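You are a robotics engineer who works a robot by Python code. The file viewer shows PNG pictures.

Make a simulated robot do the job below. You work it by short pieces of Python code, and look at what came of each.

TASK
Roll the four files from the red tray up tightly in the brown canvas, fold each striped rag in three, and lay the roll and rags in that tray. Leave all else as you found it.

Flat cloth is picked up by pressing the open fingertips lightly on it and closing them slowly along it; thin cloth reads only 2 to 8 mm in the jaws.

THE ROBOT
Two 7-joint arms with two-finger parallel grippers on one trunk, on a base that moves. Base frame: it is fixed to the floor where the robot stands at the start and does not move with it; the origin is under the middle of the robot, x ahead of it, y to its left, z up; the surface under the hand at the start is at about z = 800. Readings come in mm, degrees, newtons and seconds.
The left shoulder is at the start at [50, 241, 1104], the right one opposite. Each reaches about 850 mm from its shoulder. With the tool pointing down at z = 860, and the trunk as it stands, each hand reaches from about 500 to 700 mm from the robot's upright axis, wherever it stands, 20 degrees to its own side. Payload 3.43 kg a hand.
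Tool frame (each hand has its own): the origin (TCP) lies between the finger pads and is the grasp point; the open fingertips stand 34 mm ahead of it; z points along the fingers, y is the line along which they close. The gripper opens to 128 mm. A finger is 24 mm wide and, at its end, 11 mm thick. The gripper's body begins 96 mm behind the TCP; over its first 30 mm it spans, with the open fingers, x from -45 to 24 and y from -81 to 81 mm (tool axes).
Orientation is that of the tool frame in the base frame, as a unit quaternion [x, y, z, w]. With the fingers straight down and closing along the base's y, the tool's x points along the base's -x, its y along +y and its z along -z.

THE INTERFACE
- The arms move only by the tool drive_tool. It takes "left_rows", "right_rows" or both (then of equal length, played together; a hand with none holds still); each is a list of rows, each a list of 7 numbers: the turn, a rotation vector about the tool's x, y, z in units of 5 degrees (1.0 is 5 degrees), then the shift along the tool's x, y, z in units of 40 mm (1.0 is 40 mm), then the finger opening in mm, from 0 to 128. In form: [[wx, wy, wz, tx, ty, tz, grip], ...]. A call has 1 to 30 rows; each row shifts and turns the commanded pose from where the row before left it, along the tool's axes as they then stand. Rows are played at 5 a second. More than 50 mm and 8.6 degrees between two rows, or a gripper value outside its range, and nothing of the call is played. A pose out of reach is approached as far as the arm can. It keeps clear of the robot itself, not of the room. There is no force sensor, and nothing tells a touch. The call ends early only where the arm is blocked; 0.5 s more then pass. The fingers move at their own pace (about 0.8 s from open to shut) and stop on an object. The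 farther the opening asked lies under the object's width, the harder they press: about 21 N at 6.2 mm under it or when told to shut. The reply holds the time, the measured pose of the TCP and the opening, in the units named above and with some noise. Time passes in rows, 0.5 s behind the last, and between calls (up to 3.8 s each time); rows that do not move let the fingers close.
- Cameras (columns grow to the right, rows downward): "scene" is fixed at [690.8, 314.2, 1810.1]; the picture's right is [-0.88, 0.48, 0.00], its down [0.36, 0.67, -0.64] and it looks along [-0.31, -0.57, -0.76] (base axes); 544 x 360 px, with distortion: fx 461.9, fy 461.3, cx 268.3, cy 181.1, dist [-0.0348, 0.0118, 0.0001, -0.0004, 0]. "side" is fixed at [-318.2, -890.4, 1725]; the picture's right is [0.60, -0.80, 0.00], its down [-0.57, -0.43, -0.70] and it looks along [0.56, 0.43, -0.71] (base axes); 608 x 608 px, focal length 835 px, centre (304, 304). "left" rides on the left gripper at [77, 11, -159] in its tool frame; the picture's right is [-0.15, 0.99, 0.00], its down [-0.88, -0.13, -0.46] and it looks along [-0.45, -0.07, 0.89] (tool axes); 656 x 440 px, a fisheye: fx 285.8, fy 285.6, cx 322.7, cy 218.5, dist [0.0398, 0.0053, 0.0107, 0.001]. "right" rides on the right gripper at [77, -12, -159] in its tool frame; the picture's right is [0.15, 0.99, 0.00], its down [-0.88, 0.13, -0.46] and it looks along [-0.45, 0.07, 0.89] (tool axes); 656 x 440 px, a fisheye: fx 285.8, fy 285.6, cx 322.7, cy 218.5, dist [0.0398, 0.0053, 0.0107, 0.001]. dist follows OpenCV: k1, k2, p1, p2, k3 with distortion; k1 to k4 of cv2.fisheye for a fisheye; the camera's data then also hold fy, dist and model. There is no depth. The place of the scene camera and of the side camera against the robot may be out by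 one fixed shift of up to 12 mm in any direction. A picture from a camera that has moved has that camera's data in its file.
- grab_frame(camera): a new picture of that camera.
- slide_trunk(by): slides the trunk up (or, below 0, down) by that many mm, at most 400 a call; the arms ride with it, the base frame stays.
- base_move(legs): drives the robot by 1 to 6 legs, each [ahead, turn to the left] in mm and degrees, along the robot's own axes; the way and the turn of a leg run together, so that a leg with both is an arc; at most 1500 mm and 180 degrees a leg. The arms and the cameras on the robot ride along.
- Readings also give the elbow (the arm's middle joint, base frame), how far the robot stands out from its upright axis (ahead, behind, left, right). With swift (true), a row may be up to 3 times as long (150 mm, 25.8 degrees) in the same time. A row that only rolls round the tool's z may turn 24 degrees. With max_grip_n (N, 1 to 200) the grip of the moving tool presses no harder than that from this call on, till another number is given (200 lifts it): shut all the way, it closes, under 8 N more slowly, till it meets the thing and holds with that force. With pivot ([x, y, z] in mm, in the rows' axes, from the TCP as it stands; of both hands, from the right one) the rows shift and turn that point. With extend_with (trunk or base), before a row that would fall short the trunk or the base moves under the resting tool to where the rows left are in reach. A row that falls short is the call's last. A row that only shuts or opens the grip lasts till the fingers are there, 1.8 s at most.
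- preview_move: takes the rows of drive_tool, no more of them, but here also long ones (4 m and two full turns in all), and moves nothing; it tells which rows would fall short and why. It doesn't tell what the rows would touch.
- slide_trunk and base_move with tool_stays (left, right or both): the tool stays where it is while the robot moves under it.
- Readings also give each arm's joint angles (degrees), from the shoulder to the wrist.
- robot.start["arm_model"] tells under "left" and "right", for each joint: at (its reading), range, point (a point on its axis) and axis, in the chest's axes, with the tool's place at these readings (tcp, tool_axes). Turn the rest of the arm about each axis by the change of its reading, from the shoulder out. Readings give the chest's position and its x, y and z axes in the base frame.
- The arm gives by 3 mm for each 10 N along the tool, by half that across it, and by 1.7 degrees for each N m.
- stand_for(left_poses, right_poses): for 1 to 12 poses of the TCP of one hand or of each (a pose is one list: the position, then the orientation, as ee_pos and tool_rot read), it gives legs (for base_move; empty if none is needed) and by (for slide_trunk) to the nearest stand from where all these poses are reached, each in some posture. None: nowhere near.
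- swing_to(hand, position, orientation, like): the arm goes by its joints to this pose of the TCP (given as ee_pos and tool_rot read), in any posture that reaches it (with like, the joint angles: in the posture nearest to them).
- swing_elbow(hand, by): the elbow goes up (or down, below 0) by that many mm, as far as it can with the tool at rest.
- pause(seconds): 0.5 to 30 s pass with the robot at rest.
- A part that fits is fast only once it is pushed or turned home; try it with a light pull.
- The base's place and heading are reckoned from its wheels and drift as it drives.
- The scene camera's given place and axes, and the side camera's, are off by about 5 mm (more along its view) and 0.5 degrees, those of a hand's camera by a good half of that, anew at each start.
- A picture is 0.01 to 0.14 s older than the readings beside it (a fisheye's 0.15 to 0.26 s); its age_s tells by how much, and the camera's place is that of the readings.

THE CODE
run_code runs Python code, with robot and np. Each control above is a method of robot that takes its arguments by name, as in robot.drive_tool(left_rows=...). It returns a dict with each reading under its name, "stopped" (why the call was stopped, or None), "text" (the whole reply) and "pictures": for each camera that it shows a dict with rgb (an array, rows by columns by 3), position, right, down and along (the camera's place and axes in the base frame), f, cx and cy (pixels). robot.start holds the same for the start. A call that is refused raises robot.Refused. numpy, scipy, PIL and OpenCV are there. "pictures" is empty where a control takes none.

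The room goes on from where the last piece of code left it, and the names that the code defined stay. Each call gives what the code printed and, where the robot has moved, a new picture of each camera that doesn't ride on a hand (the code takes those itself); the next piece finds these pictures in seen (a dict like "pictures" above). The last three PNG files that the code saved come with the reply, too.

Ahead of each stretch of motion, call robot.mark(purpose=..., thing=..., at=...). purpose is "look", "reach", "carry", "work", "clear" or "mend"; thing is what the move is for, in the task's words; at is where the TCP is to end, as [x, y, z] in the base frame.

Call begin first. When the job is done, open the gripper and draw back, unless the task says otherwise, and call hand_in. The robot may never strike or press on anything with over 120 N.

Request:
begin()

```text
The code runs in /workdir/runs/start0.
t: 0.0
left_ee_pos: [439.7, -20.1, 961.2]
left_tool_rot: [0.0, 1.0, 0.001, 0.0]
left_gripper_width: 128.0
left_joint angles: [106.2, 8.2, -93.4, 84.5, -74.0, 90.6, -104.2]
left_elbow: [348.0, 266.0, 1189.0]
right_ee_pos: [330.5, -448.3, 990.4]
right_tool_rot: [0.0, 1.0, 0.0, 0.0]
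right_gripper_width: 128.0
right_joint angles: [16.1, 97.8, 2.1, 113.1, -75.5, 103.7, -156.1]
right_elbow: [57.0, -548.0, 1150.0]
trunk travel left (down, up): [-275.0, 126.0]
robot x, y, heading: [0.6, 0.2, -0.0]
stands out: [480.0, 280.0, 320.0, 610.0]
chest position: [0.0, -0.0, 1103.7]
chest axes: [[1.0, 0.0, 0.0], [0.0, 1.0, 0.0], [0.0, 0.0, 1.0]]
at 0 s; pictures: scene, side
```

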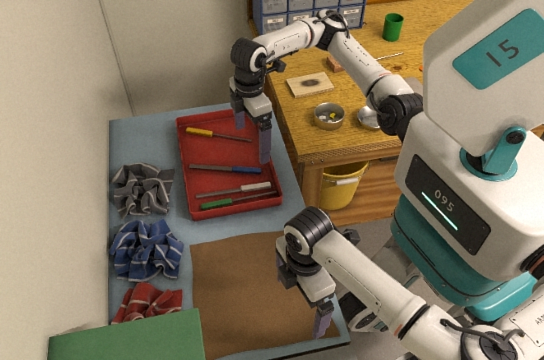

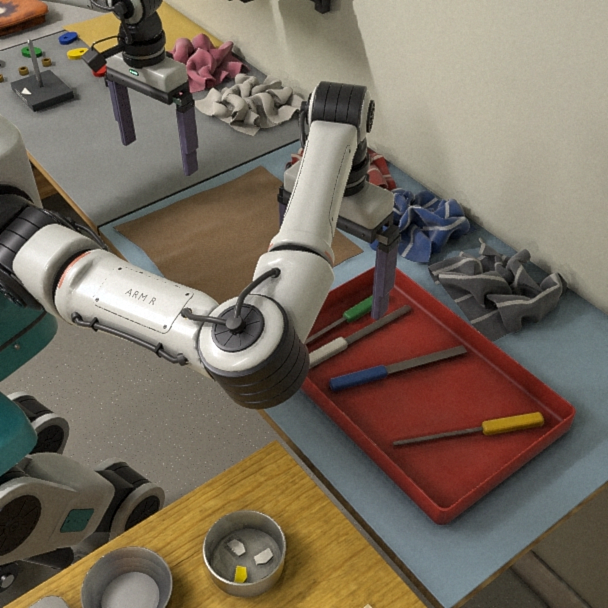

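```python
from PIL import Image
import cv2, json
print(robot.start.keys())
print({k:v for k,v in robot.start.items() if k not in('pictures','arm_model','text')})
print(robot.start['arm_model'])
def grab(c):
    r=robot.grab_frame(camera=c)
    return r['pictures'][c]
P={}
for c in ['scene','side','left','right']:
    P[c]=grab(c)
    print(c,{k:v for k,v in P[c].items() if k!='rgb'})
def sv(p,name,scale=2,box=None):
    im=Image.fromarray(np.asarray(p['rgb'] if isinstance(p,dict) else p).astype(np.uint8))
    if box: im=im.crop(box)
    im=im.resize((int(im.width*scale),int(im.height*scale)),Image.LANCZOS)
    im.save(name)
sv(P['scene'],'scene.png',3)
sv(P['left'],'left.png',2)
sv(P['right'],'right.png',2)
```

```text
dict_keys(['stopped', 'text', 't', 'left_ee_pos', 'left_tool_rot', 'left_gripper_width', 'left_joint angles', 'left_elbow', 'right_ee_pos', 'right_tool_rot', 'right_gripper_width', 'right_joint angles', 'right_elbow', 'trunk travel left (down, up)', 'robot x, y, heading', 'stands out', 'chest position', 'chest axes', 'pictures', 'arm_model'])
{'stopped': None, 't': 0.0, 'left_ee_pos': [439.7, -20.1, 961.2], 'left_tool_rot': [0.0, 1.0, 0.001, 0.0], 'left_gripper_width': 128.0, 'left_joint angles': [106.2, 8.2, -93.4, 84.5, -74.0, 90.6, -104.2], 'left_elbow': [348.0, 266.0, 1189.0], 'right_ee_pos': [330.5, -448.3, 990.4], 'right_tool_rot': [0.0, 1.0, 0.0, 0.0], 'right_gripper_width': 128.0, 'right_joint angles': [16.1, 97.8, 2.1, 113.1, -75.5, 103.7, -156.1], 'right_elbow': [57.0, -548.0, 1150.0], 'trunk travel left (down, up)': [-275.0, 126.0], 'robot x, y, heading': [0.6, 0.2, -0.0], 'stands out': [480.0, 280.0, 320.0, 610.0], 'chest position': [0.0, -0.0, 1103.7], 'chest axes': [[1.0, 0.0, 0.0], [0.0, 1.0, 0.0], [0.0, 0.0, 1.0]]}
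{'left': {'at': [106.18, 8.21, -93.41, 84.45, -73.97, 90.62, -104.19], 'range': [[-66.0, 170.0], [-23.0, 147.0], [-147.0, 147.0], [2.0, 144.0], [-164.0, 164.0], [-115.0, 115.0], [-172.0, 172.0]], 'point': [[50.0, 176.7, 0.0], [50.0, 241.1, 0.0], [138.4, 254.4, 25.7], [347.7, 265.7, 85.2], [389.8, 177.3, 91.6], [439.8, -20.5, 93.5], [439.7, -20.4, 38.5]], 'axis': [[0.0, -1.0, 0.0], [-0.2787, 0.0, 0.9604], [-0.9505, -0.1428, -0.2758], [0.27, 0.0588, -0.9611], [-0.2446, 0.9696, -0.0094], [0.9696, 0.2446, 0.0], [0.0004, -0.0014, 1.0]], 'slides': [False, False, False, False, False, False, False], 'tcp': [439.7, -20.1, -142.5], 'tool_axes': [[-1.0, 0.0005, 0.0004], [0.0005, 1.0, 0.0014], [-0.0004, 0.0014, -1.0]]}, 'right': {'at': [16.15, 97.81, 2.13, 113.11, -75.51, 103.71, -156.14], 'range': [[-66.0, 170.0], [-23.0, 147.0], [-147.0, 147.0], [2.0, 144.0], [-164.0, 164.0], [-115.0, 115.0], [-172.0, 172.0]], 'point': [[50.0, -176.8, 0.0], [50.0, -241.2, 0.0], [46.5, -333.3, 12.1], [57.3, -548.2, 46.7], [149.3, -528.6, 74.3], [330.5, -448.3, 122.7], [330.5, -448.3, 67.7]], 'axis': [[0.0, -1.0, 0.0], [-0.9605, 0.0, -0.2781], [-0.0378, -0.9907, 0.1305], [-0.3111, 0.1358, 0.9406], [0.8882, 0.3935, 0.237], [-0.405, 0.9143, 0.0], [0.0, -0.0001, -1.0]], 'slides': [False, False, False, False, False, False, False], 'tcp': [330.5, -448.3, -113.3], 'tool_axes': [[-1.0, -0.0006, 0.0], [-0.0006, 1.0, -0.0001], [0.0, -0.0001, -1.0]]}}
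scene {'position': array([ 690.8,  314.2, 1810.1]), 'right': array([-0.8795,  0.4759,  0.    ]), 'down': array([ 0.364 ,  0.6727, -0.6442]), 'along': array([-0.3066, -0.5666, -0.7648]), 'f': 461.9, 'cx': 268.3, 'cy': 181.1, 'fy': 461.3, 'dist': array([-0.0348,  0.0118,  0.0001, -0.0004,  0.    ]), 'model': 'radial', 'age_s': 0.051}
side {'position': array([-318.2, -890.4, 1725. ]), 'right': array([ 0.6035, -0.7974,  0.    ]), 'down': array([-0.5655, -0.428 , -0.705 ]), 'along': array([ 0.5621,  0.4255, -0.7092]), 'f': 835.2, 'cx': 304.0, 'cy': 304.0, 'age_s': 0.034}
left {'position': array([ 362. ,   -8.5, 1119.8]), 'right': array([1.453e-01, 9.894e-01, 3.000e-04]), 'down': array([ 0.8812, -0.1295,  0.4546]), 'along': array([ 0.4498, -0.0657, -0.8907]), 'f': 285.8, 'cx': 322.7, 'cy': 218.5, 'fy': 285.6, 'dist': array([0.0398, 0.0053, 0.0107, 0.001 ]), 'model': 'fisheye', 'age_s': 0.196}
right {'position': array([ 253. , -459.2, 1149.9]), 'right': array([-0.1488,  0.9888, -0.001 ]), 'down': array([0.8807, 0.1329, 0.4547]), 'along': array([ 0.4497,  0.0668, -0.8906]), 'f': 285.8, 'cx': 322.7, 'cy': 218.5, 'fy': 285.6, 'dist': array([0.0398, 0.0053, 0.0107, 0.001 ]), 'model': 'fisheye', 'age_s': 0.201}
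at 0 s; pictures: scene.png, left.png, right.png
```

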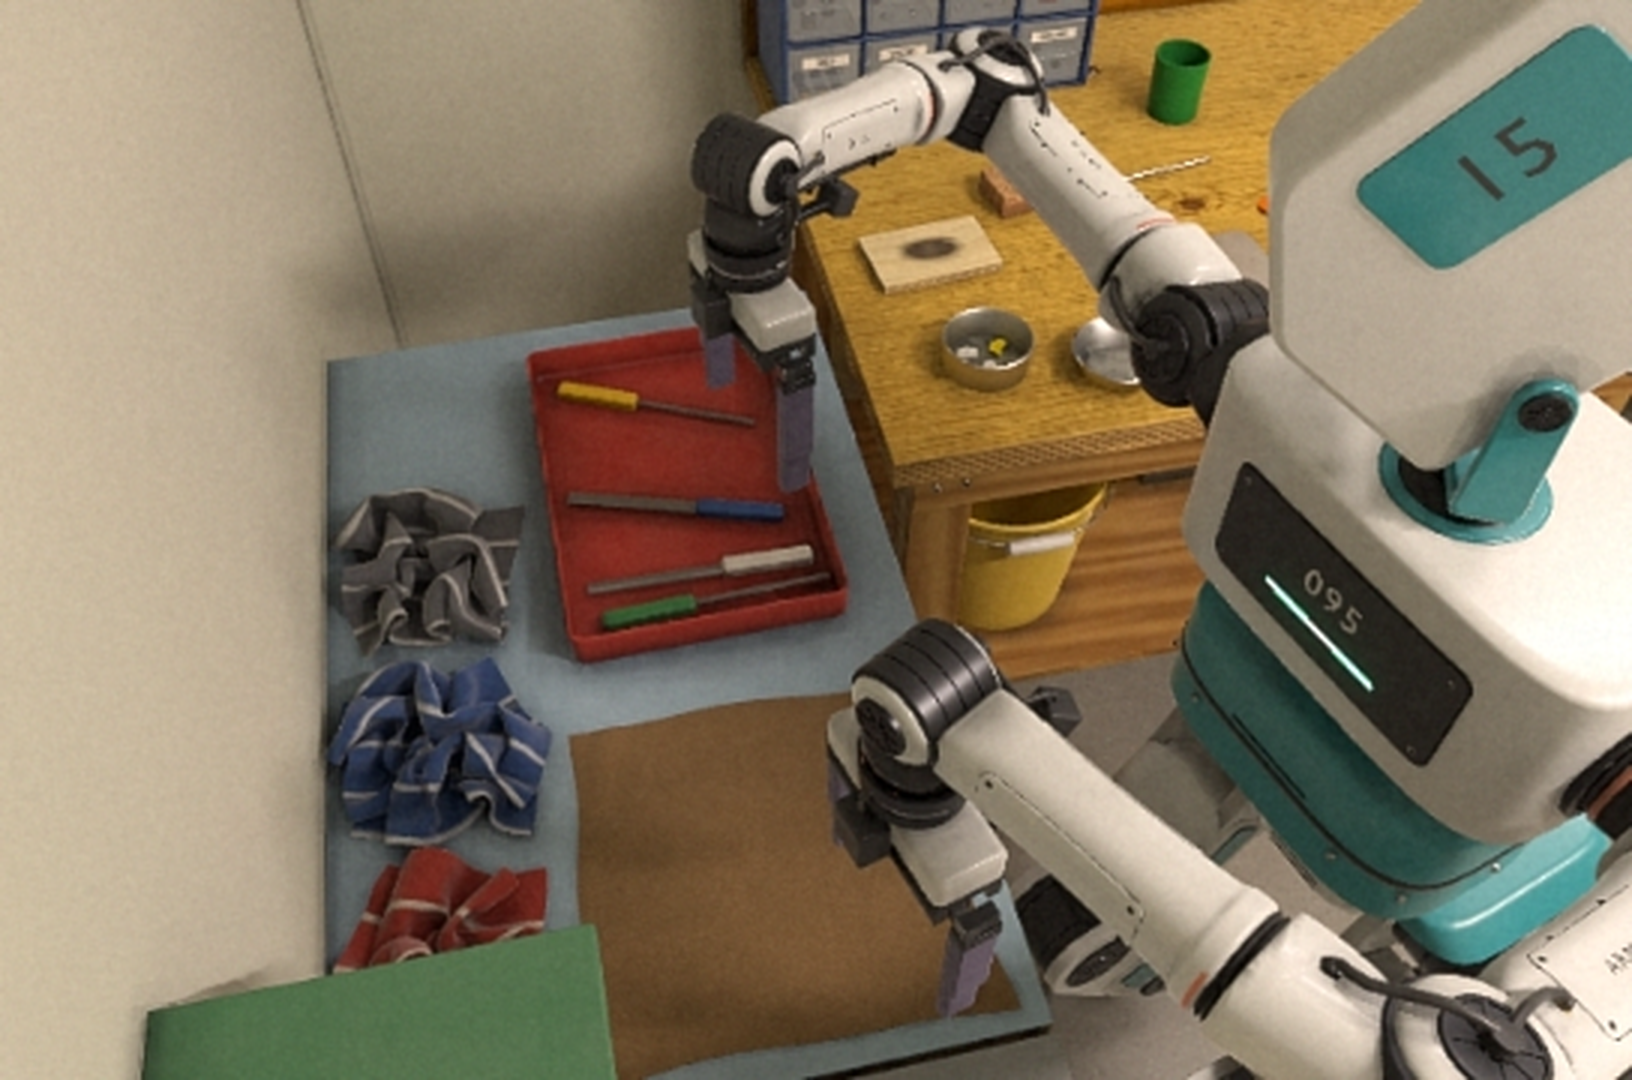

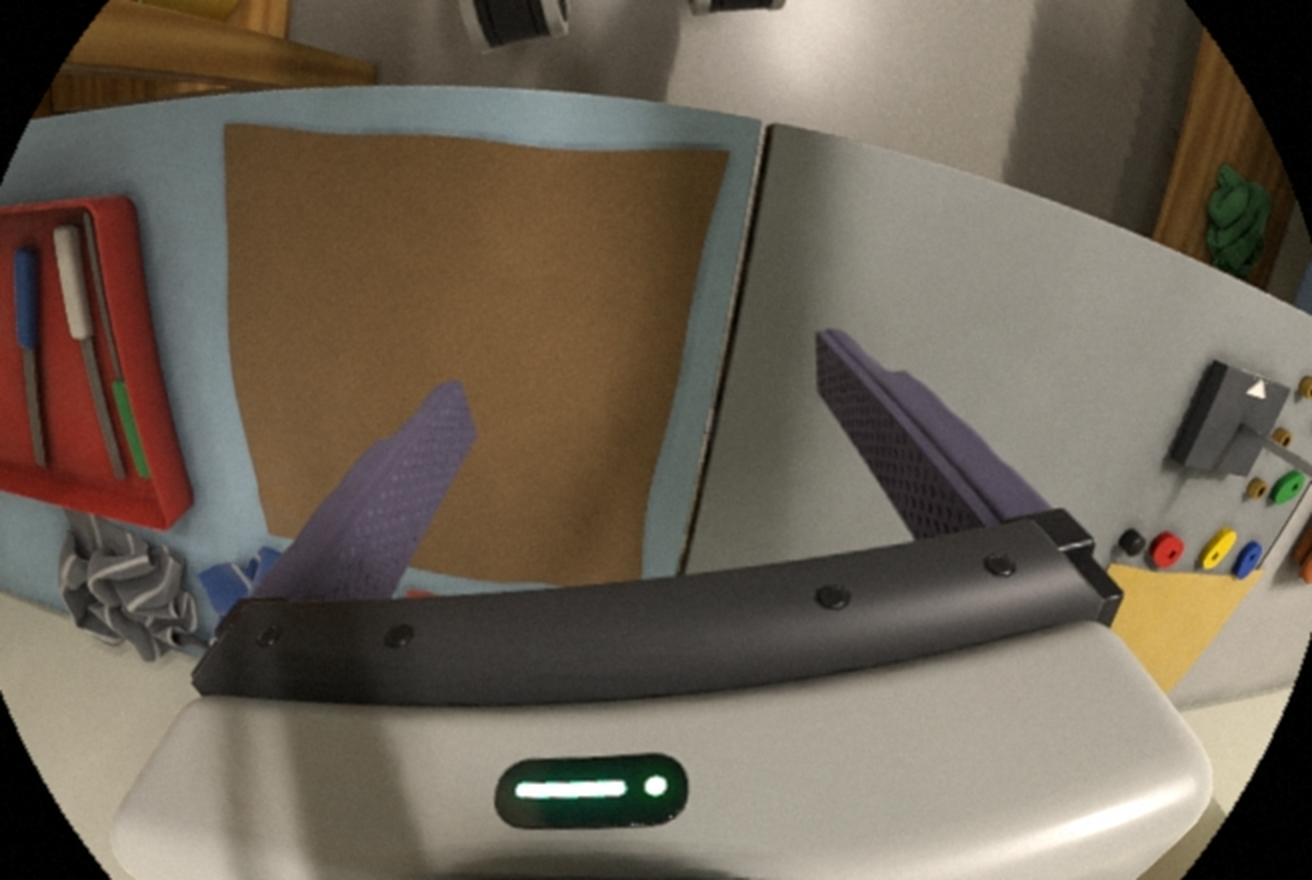

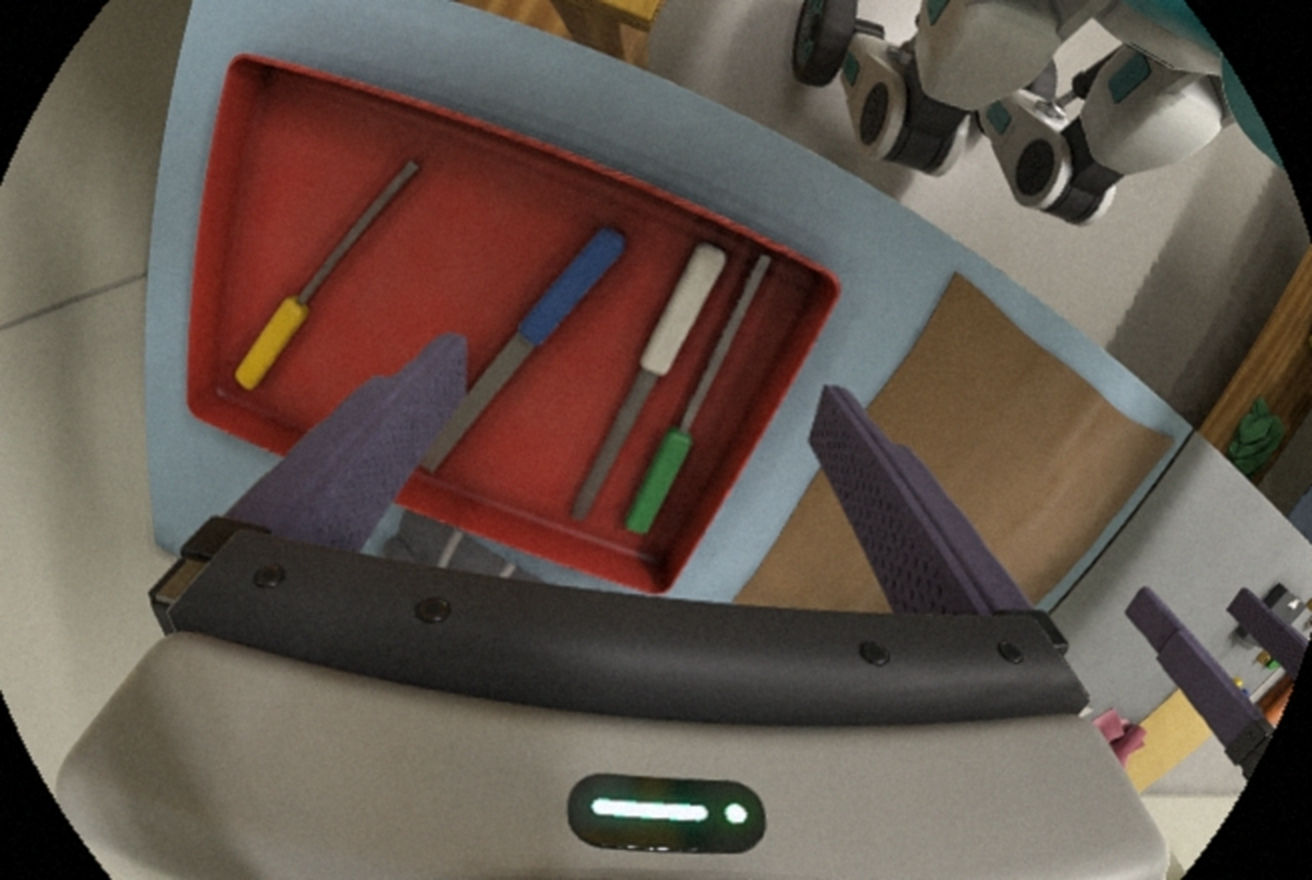

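```python
from scipy.spatial.transform import Rotation as Rot
def proj(p,X):
    X=np.asarray(X,float); sh=X.shape[:-1]; X=X.reshape(-1,3)
    d=X-np.asarray(p['position'])
    x=d@np.asarray(p['right']); y=d@np.asarray(p['down']); z=d@np.asarray(p['along'])
    fx=p['f']; fy=p.get('fy',fx); m=p.get('model')
    if m=='fisheye':
        r=np.hypot(x,y)+1e-9; th=np.arctan2(r,z); k=p['dist']
        td=th*(1+k[0]*th**2+k[1]*th**4+k[2]*th**6+k[3]*th**8)
        u=fx*td*x/r+p['cx']; v=fy*td*y/r+p['cy']
        bad=th>1.45
        u[bad]=-1e4; v[bad]=-1e4
    else:
        a=x/z;b=y/z
        if m=='radial':
            k1,k2,p1,p2,k3=p['dist']; r2=a*a+b*b
            s=1+k1*r2+k2*r2**2+k3*r2**3
            a,b=a*s+2*p1*a*b+p2*(r2+2*a*a), b*s+p1*(r2+2*b*b)+2*p2*a*b
        u=fx*a+p['cx']; v=fy*b+p['cy']
        u[z<=0]=-1e4
    return np.stack([u,v],-1).reshape(sh+(2,))
def ray(p,uv):
    fx=p['f']; fy=p.get('fy',fx); m=p.get('model')
    a=(uv[0]-p['cx'])/fx; b=(uv[1]-p['cy'])/fy
    if m=='fisheye':
        td=np.hypot(a,b)+1e-12; th=td; k=p['dist']
        for i in range(30):
            th=td/(1+k[0]*th**2+k[1]*th**4+k[2]*th**6+k[3]*th**8)
        v=np.array([np.sin(th)*a/td,np.sin(th)*b/td,np.cos(th)])
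    elif m=='radial':
        K=np.array([[fx,0,p['cx']],[0,fy,p['cy']],[0,0,1]])
        q=cv2.undistortPoints(np.array([[uv]],float),K,np.asarray(p['dist'],float))[0,0]
        v=np.array([q[0],q[1],1])
    else: v=np.array([a,b,1])
    d=v[0]*np.asarray(p['right'])+v[1]*np.asarray(p['down'])+v[2]*np.asarray(p['along'])
    return np.asarray(p['position'],float),d/np.linalg.norm(d)
def onz(p,uv,z=800):
    o,d=ray(p,uv); return o+d*(z-o[2])/d[2]
def tri(obs):
    A=np.zeros((3,3));b=np.zeros(3);R=[]
    for p,uv in obs:
        o,d=ray(p,uv);M=np.eye(3)-np.outer(d,d);A+=M;b+=M@o;R.append((o,M))
    X=np.linalg.solve(A,b)
    return X.round(1),[round(float(np.linalg.norm(M@(X-o))),1) for o,M in R]
from PIL import ImageDraw
def top(p,name=None,xr=(100,900),yr=(-800,300),z=800,s=1.3,grid=100):
    # picture: up = +x, left = +y
    W=int((yr[1]-yr[0])*s);H=int((xr[1]-xr[0])*s)
    ys=yr[1]-np.arange(W)/s; xs=xr[1]-np.arange(H)/s
    Y,X=np.meshgrid(ys,xs)
    uv=proj(p,np.stack([X,Y,np.full_like(X,z)],-1)).astype(np.float32)
    img=cv2.remap(np.asarray(p['rgb']).astype(np.uint8),uv[...,0],uv[...,1],cv2.INTER_CUBIC)
    im=Image.fromarray(img);d=ImageDraw.Draw(im,'RGBA')
    if grid:
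        for x in range(int(np.ceil(xr[0]/grid)*grid),int(xr[1])+1,grid):
            d.line([(0,(xr[1]-x)*s),(W,(xr[1]-x)*s)],fill=(255,255,0,80));d.text((2,(xr[1]-x)*s+1),str(x),fill=(255,255,0,255))
        for y in range(int(np.ceil(yr[0]/grid)*grid),int(yr[1])+1,grid):
            d.line([((yr[1]-y)*s,0),((yr[1]-y)*s,H)],fill=(255,255,0,80));d.text(((yr[1]-y)*s+2,2),str(y),fill=(255,255,0,255))
    if name: im.save(name)
    return im
top(P['scene'],'t1.png',xr=(0,900),yr=(-900,400),s=1.1)
top(P['side'],'t2.png',xr=(0,900),yr=(-900,400),s=1.1)
sv(P['side'],'side.png',2.3)
```

```text
at 0 s; pictures: t1.png, t2.png, side.png
```

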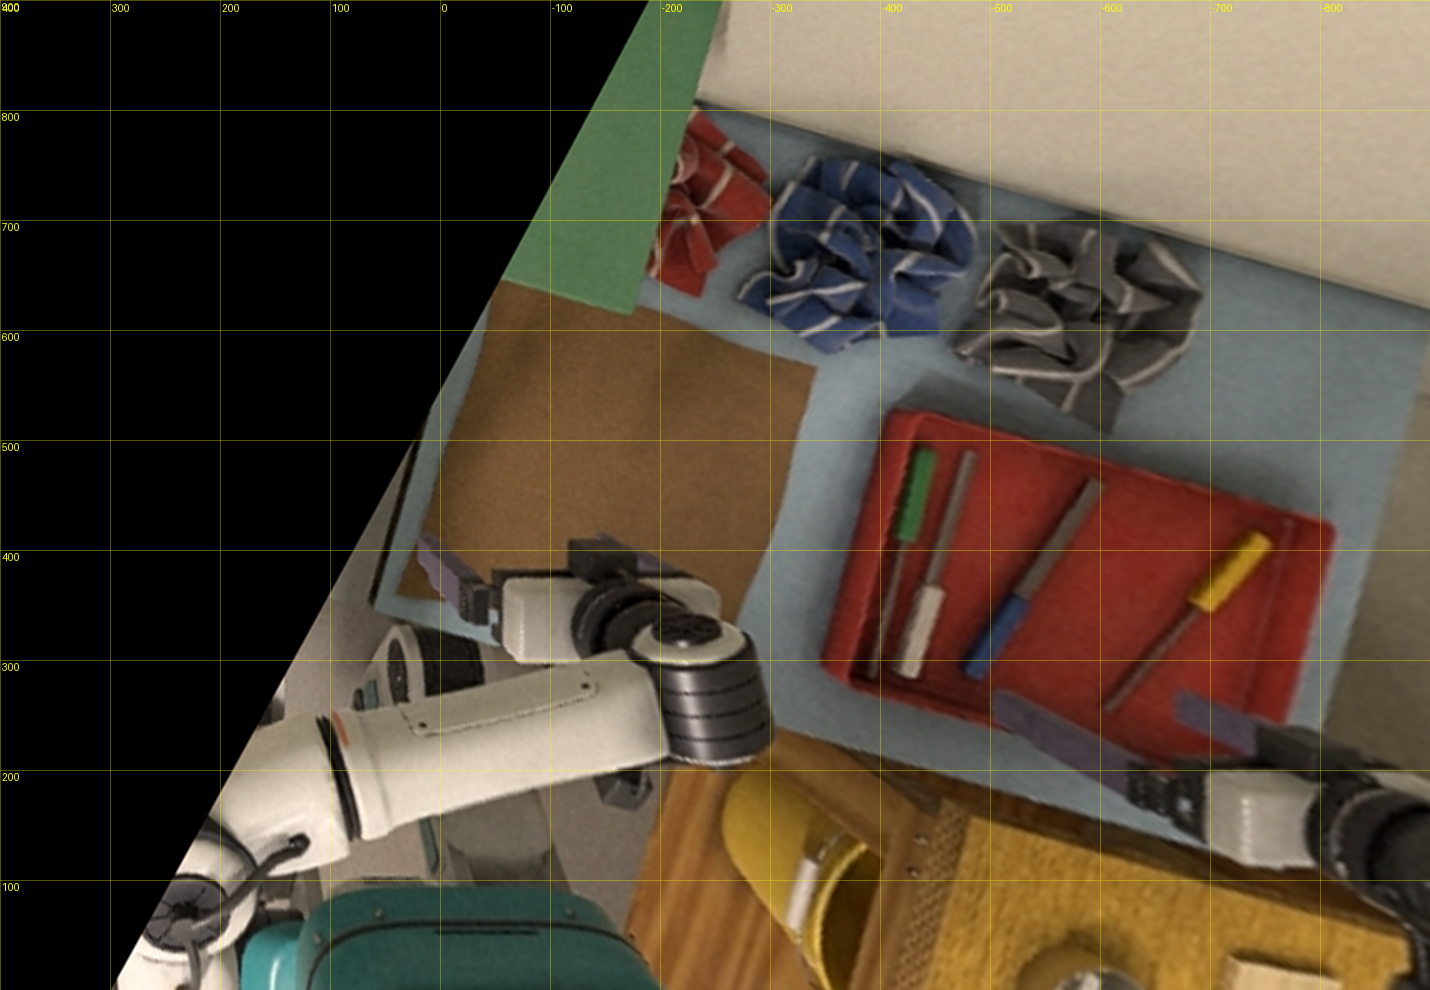

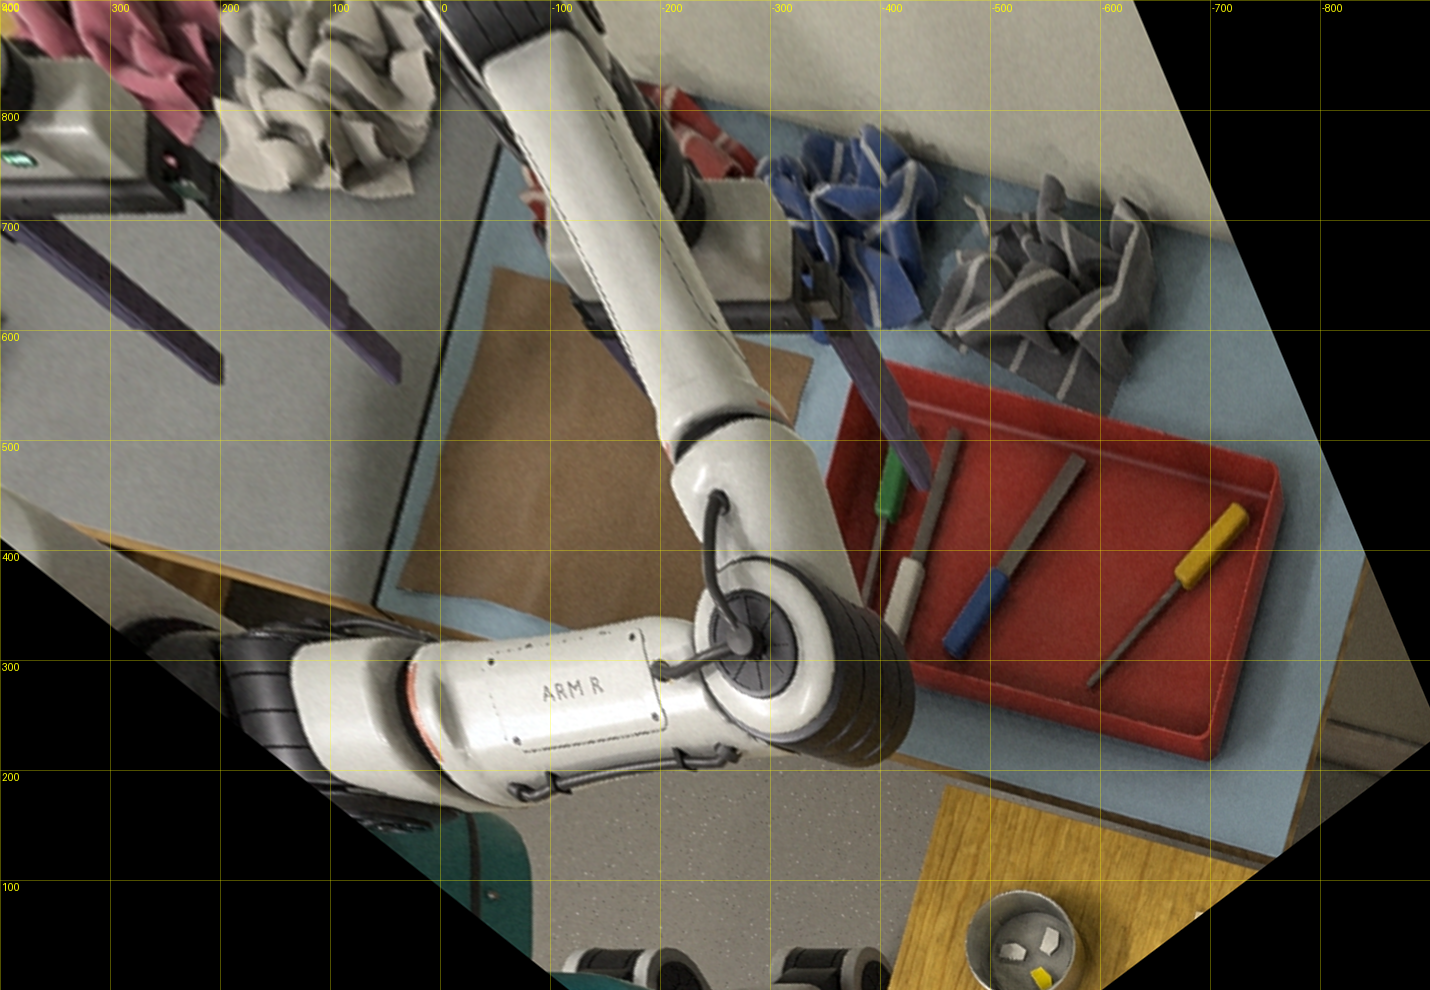

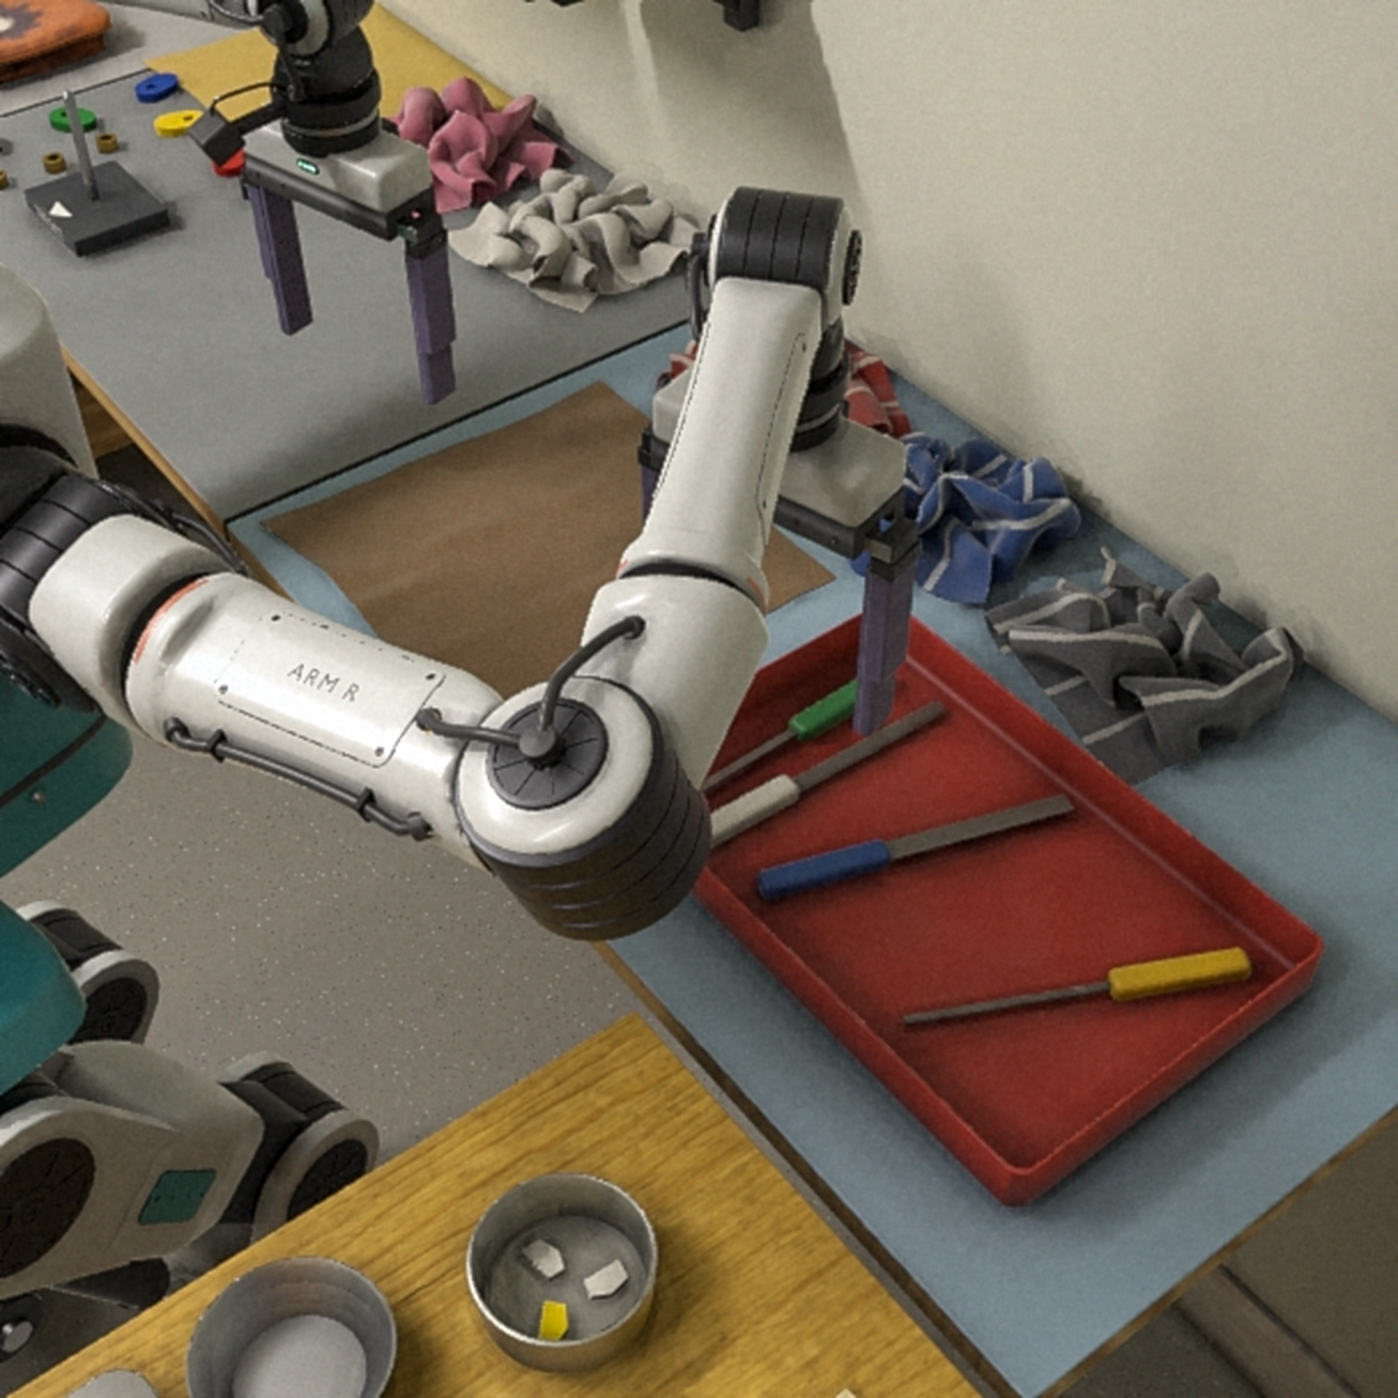

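```python
top(P['left'],'t1.png',xr=(150,900),yr=(-600,500),s=1.3)
top(P['right'],'t2.png',xr=(50,750),yr=(-900,100),s=1.4)
S=P['scene']
# wall plane
a=onz(S,(328/3,362/3)); b=onz(S,(325/3,970/3)); print(a,b)
t=(b-a)/np.linalg.norm(b-a); n=np.array([t[1],-t[0],0]); print(t,n,np.degrees(np.arctan2(n[1],n[0])), n@a)
o,d=ray(S,(148/3,1012/3)); k=(n@(a-o))/(n@d); X=o+k*d; print('green back corner',X)
for uv in [(595/3,926/3),(615/3,1078/3),(148/3,1078/3)]:
    print(onz(S,uv,X[2]))
sv(P['side'],'side.png',5,box=(150,0,400,200))
```

```text
[ 615.70800128 -903.17966474  800.        ] [ 809.05098659 -234.1047781   800.        ]
[0.27761212 0.96069324 0.        ] [ 0.96069324 -0.27761212  0.        ] -16.117740314513796 842.2401413648971
green back corner [ 855.28460022  -74.11061154 1132.16456616]
[ 639.05975717  -10.77799822 1132.16456616]
[ 661.35626705   66.52436125 1132.16456616]
[ 862.26601299  -40.5215162  1132.16456616]
at 0 s; pictures: t1.png, t2.png, side.png
```

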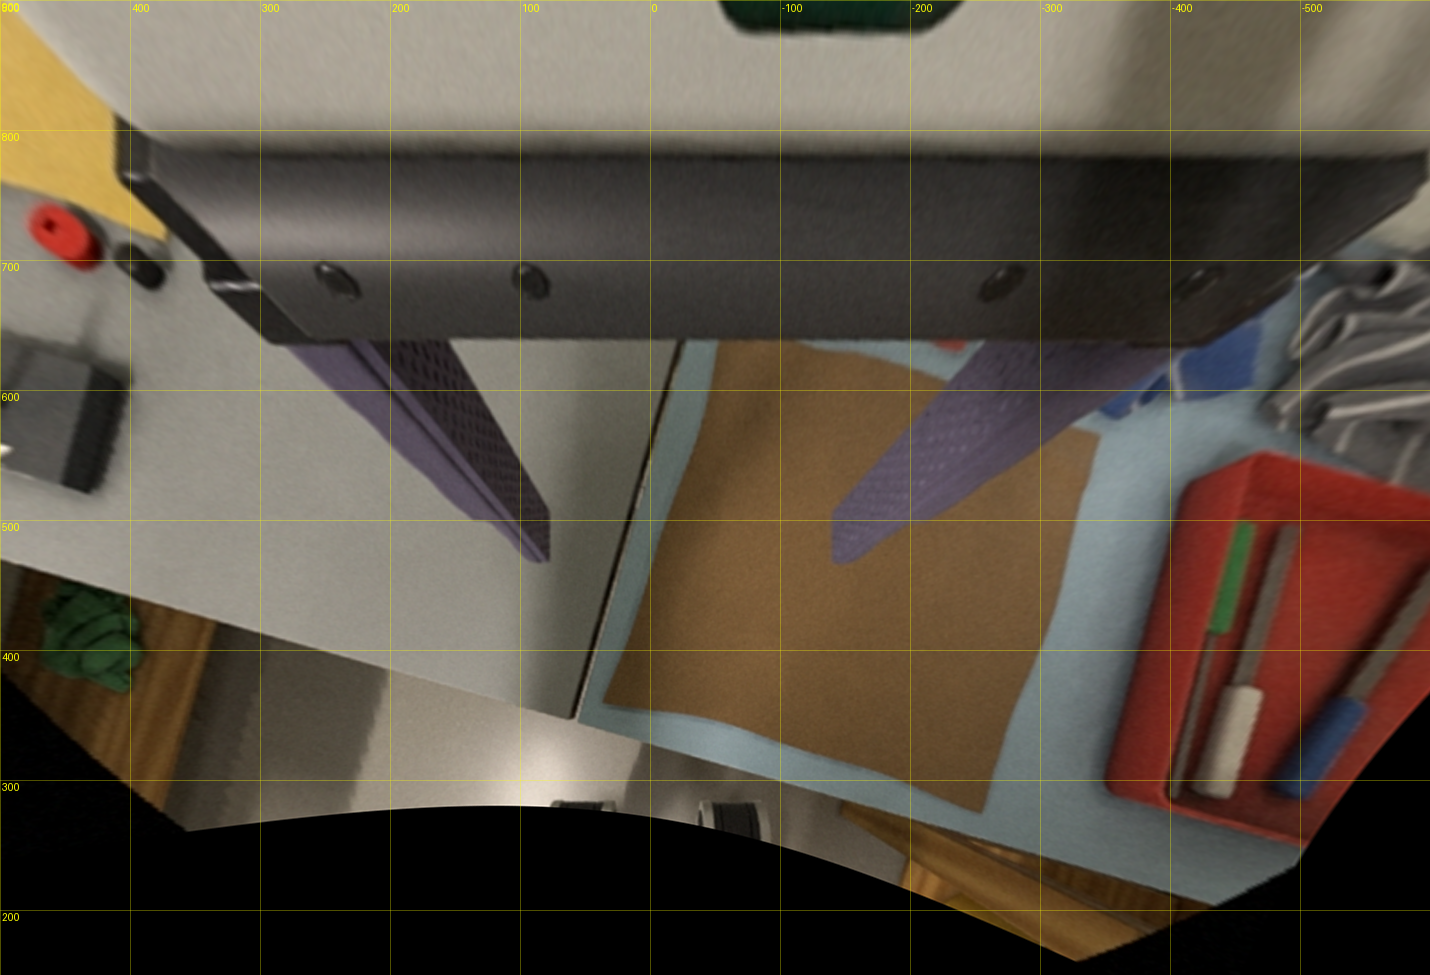

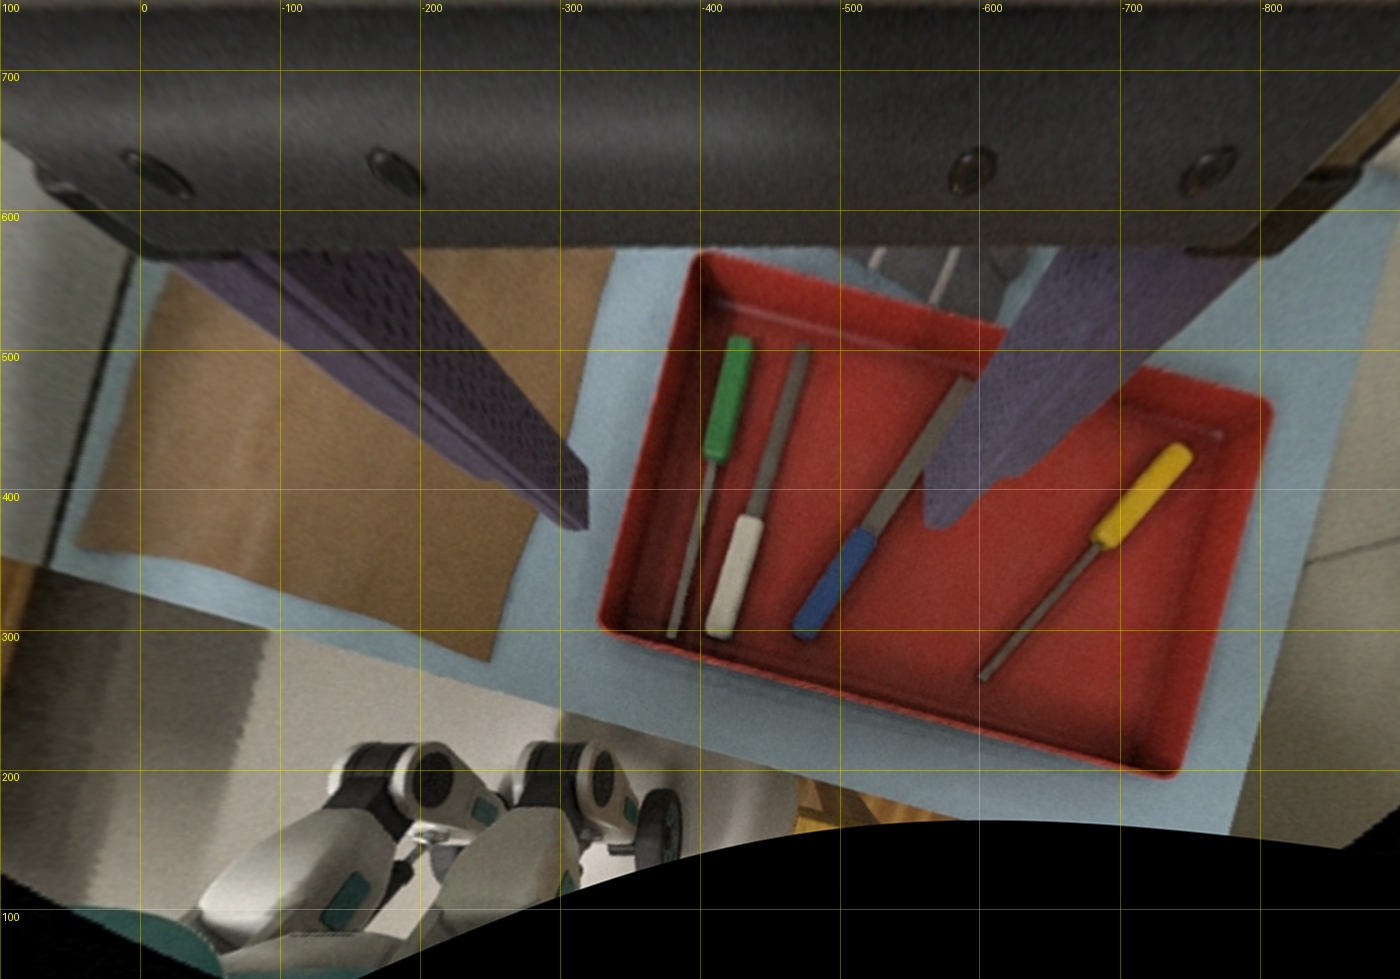

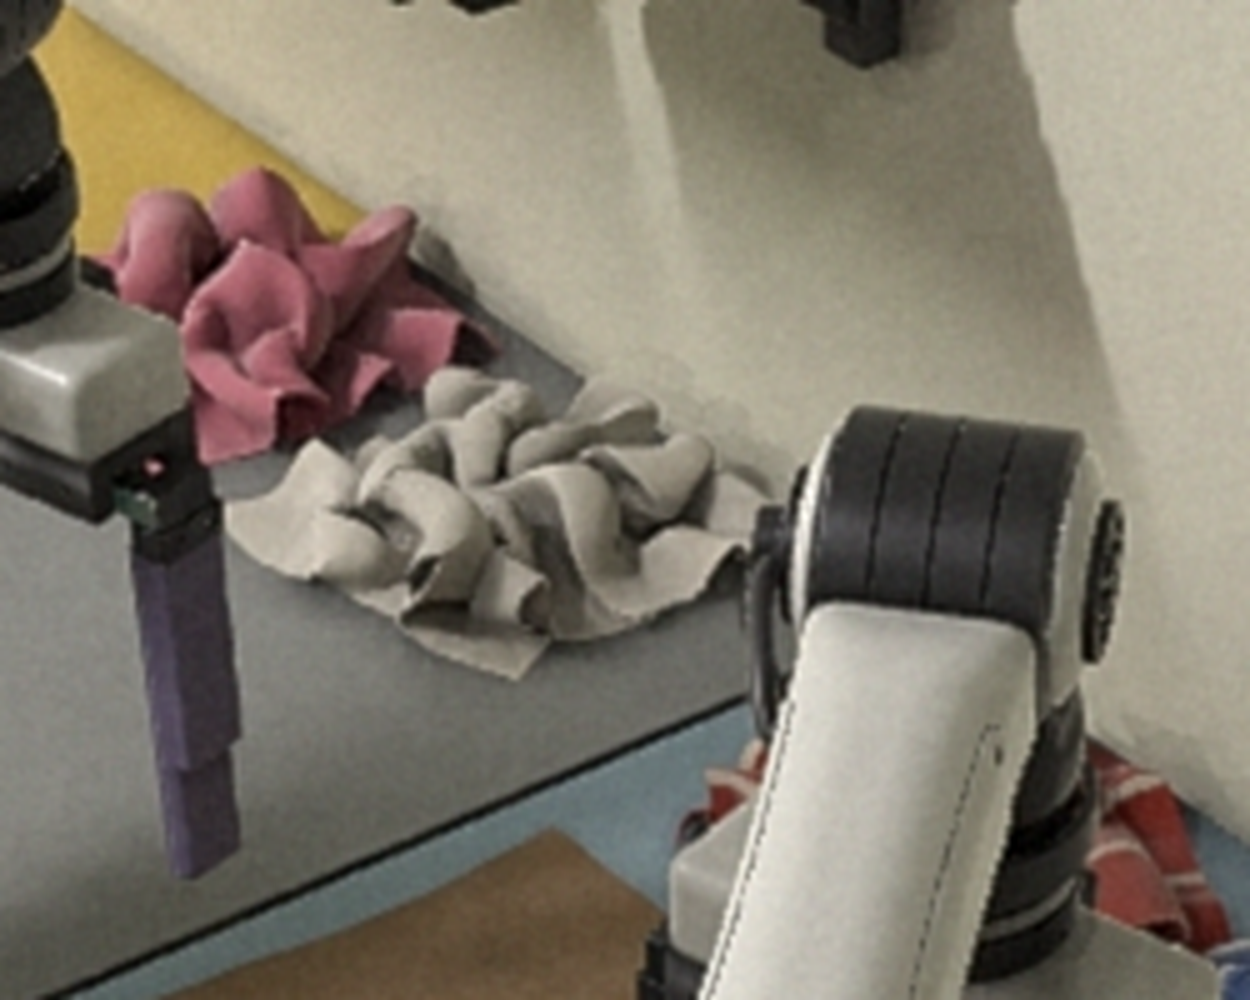

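```python
import time
def avg(c,n=6):
    ps=[grab(c) for i in range(n)]
    p=dict(ps[-1]); p['rgb']=np.mean([np.asarray(q['rgb'],float) for q in ps],0)
    p['position']=np.mean([q['position'] for q in ps],0)
    return p
t0=time.time()
P0={c:avg(c) for c in ['scene','side','left','right']}
print(time.time()-t0)
def zoom(p,name,box,scale=5,step=20,gam=1.0,pts=None):
    a=np.clip(np.asarray(p['rgb'],float),0,255); a=255*(a/255)**gam
    im=Image.fromarray(a.astype(np.uint8)).crop(box)
    im=im.resize((int(im.width*scale),int(im.height*scale)),Image.BICUBIC)
    d=ImageDraw.Draw(im,'RGBA')
    if step:
        for x in range(int(np.ceil(box[0]/step)*step),box[2],step):
            X=(x-box[0]+.5)*scale; d.line([(X,0),(X,im.height)],fill=(255,255,0,50)); d.text((X+2,2),str(x),fill=(255,255,0,255))
        for y in range(int(np.ceil(box[1]/step)*step),box[3],step):
            Y=(y-box[1]+.5)*scale; d.line([(0,Y),(im.width,Y)],fill=(255,255,0,50)); d.text((2,Y+2),str(y),fill=(255,255,0,255))
    if pts is not None:
        for q in proj(p,np.array(pts)):
            X=(q[0]-box[0]+.5)*scale;Y=(q[1]-box[1]+.5)*scale
            d.ellipse([X-3,Y-3,X+3,Y+3],outline=(0,255,255,255))
    if name: im.save(name)
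    return im
zoom(P0['right'],'a.png',(85,15,435,305),4,gam=.8)
zoom(P0['side'],'b.png',(290,170,600,530),4,gam=.8)
zoom(P0['scene'],'c.png',(100,100,300,330),6,gam=.8)
```

```text
22.057753086090088
at 0 s; pictures: a.png, b.png, c.png
```

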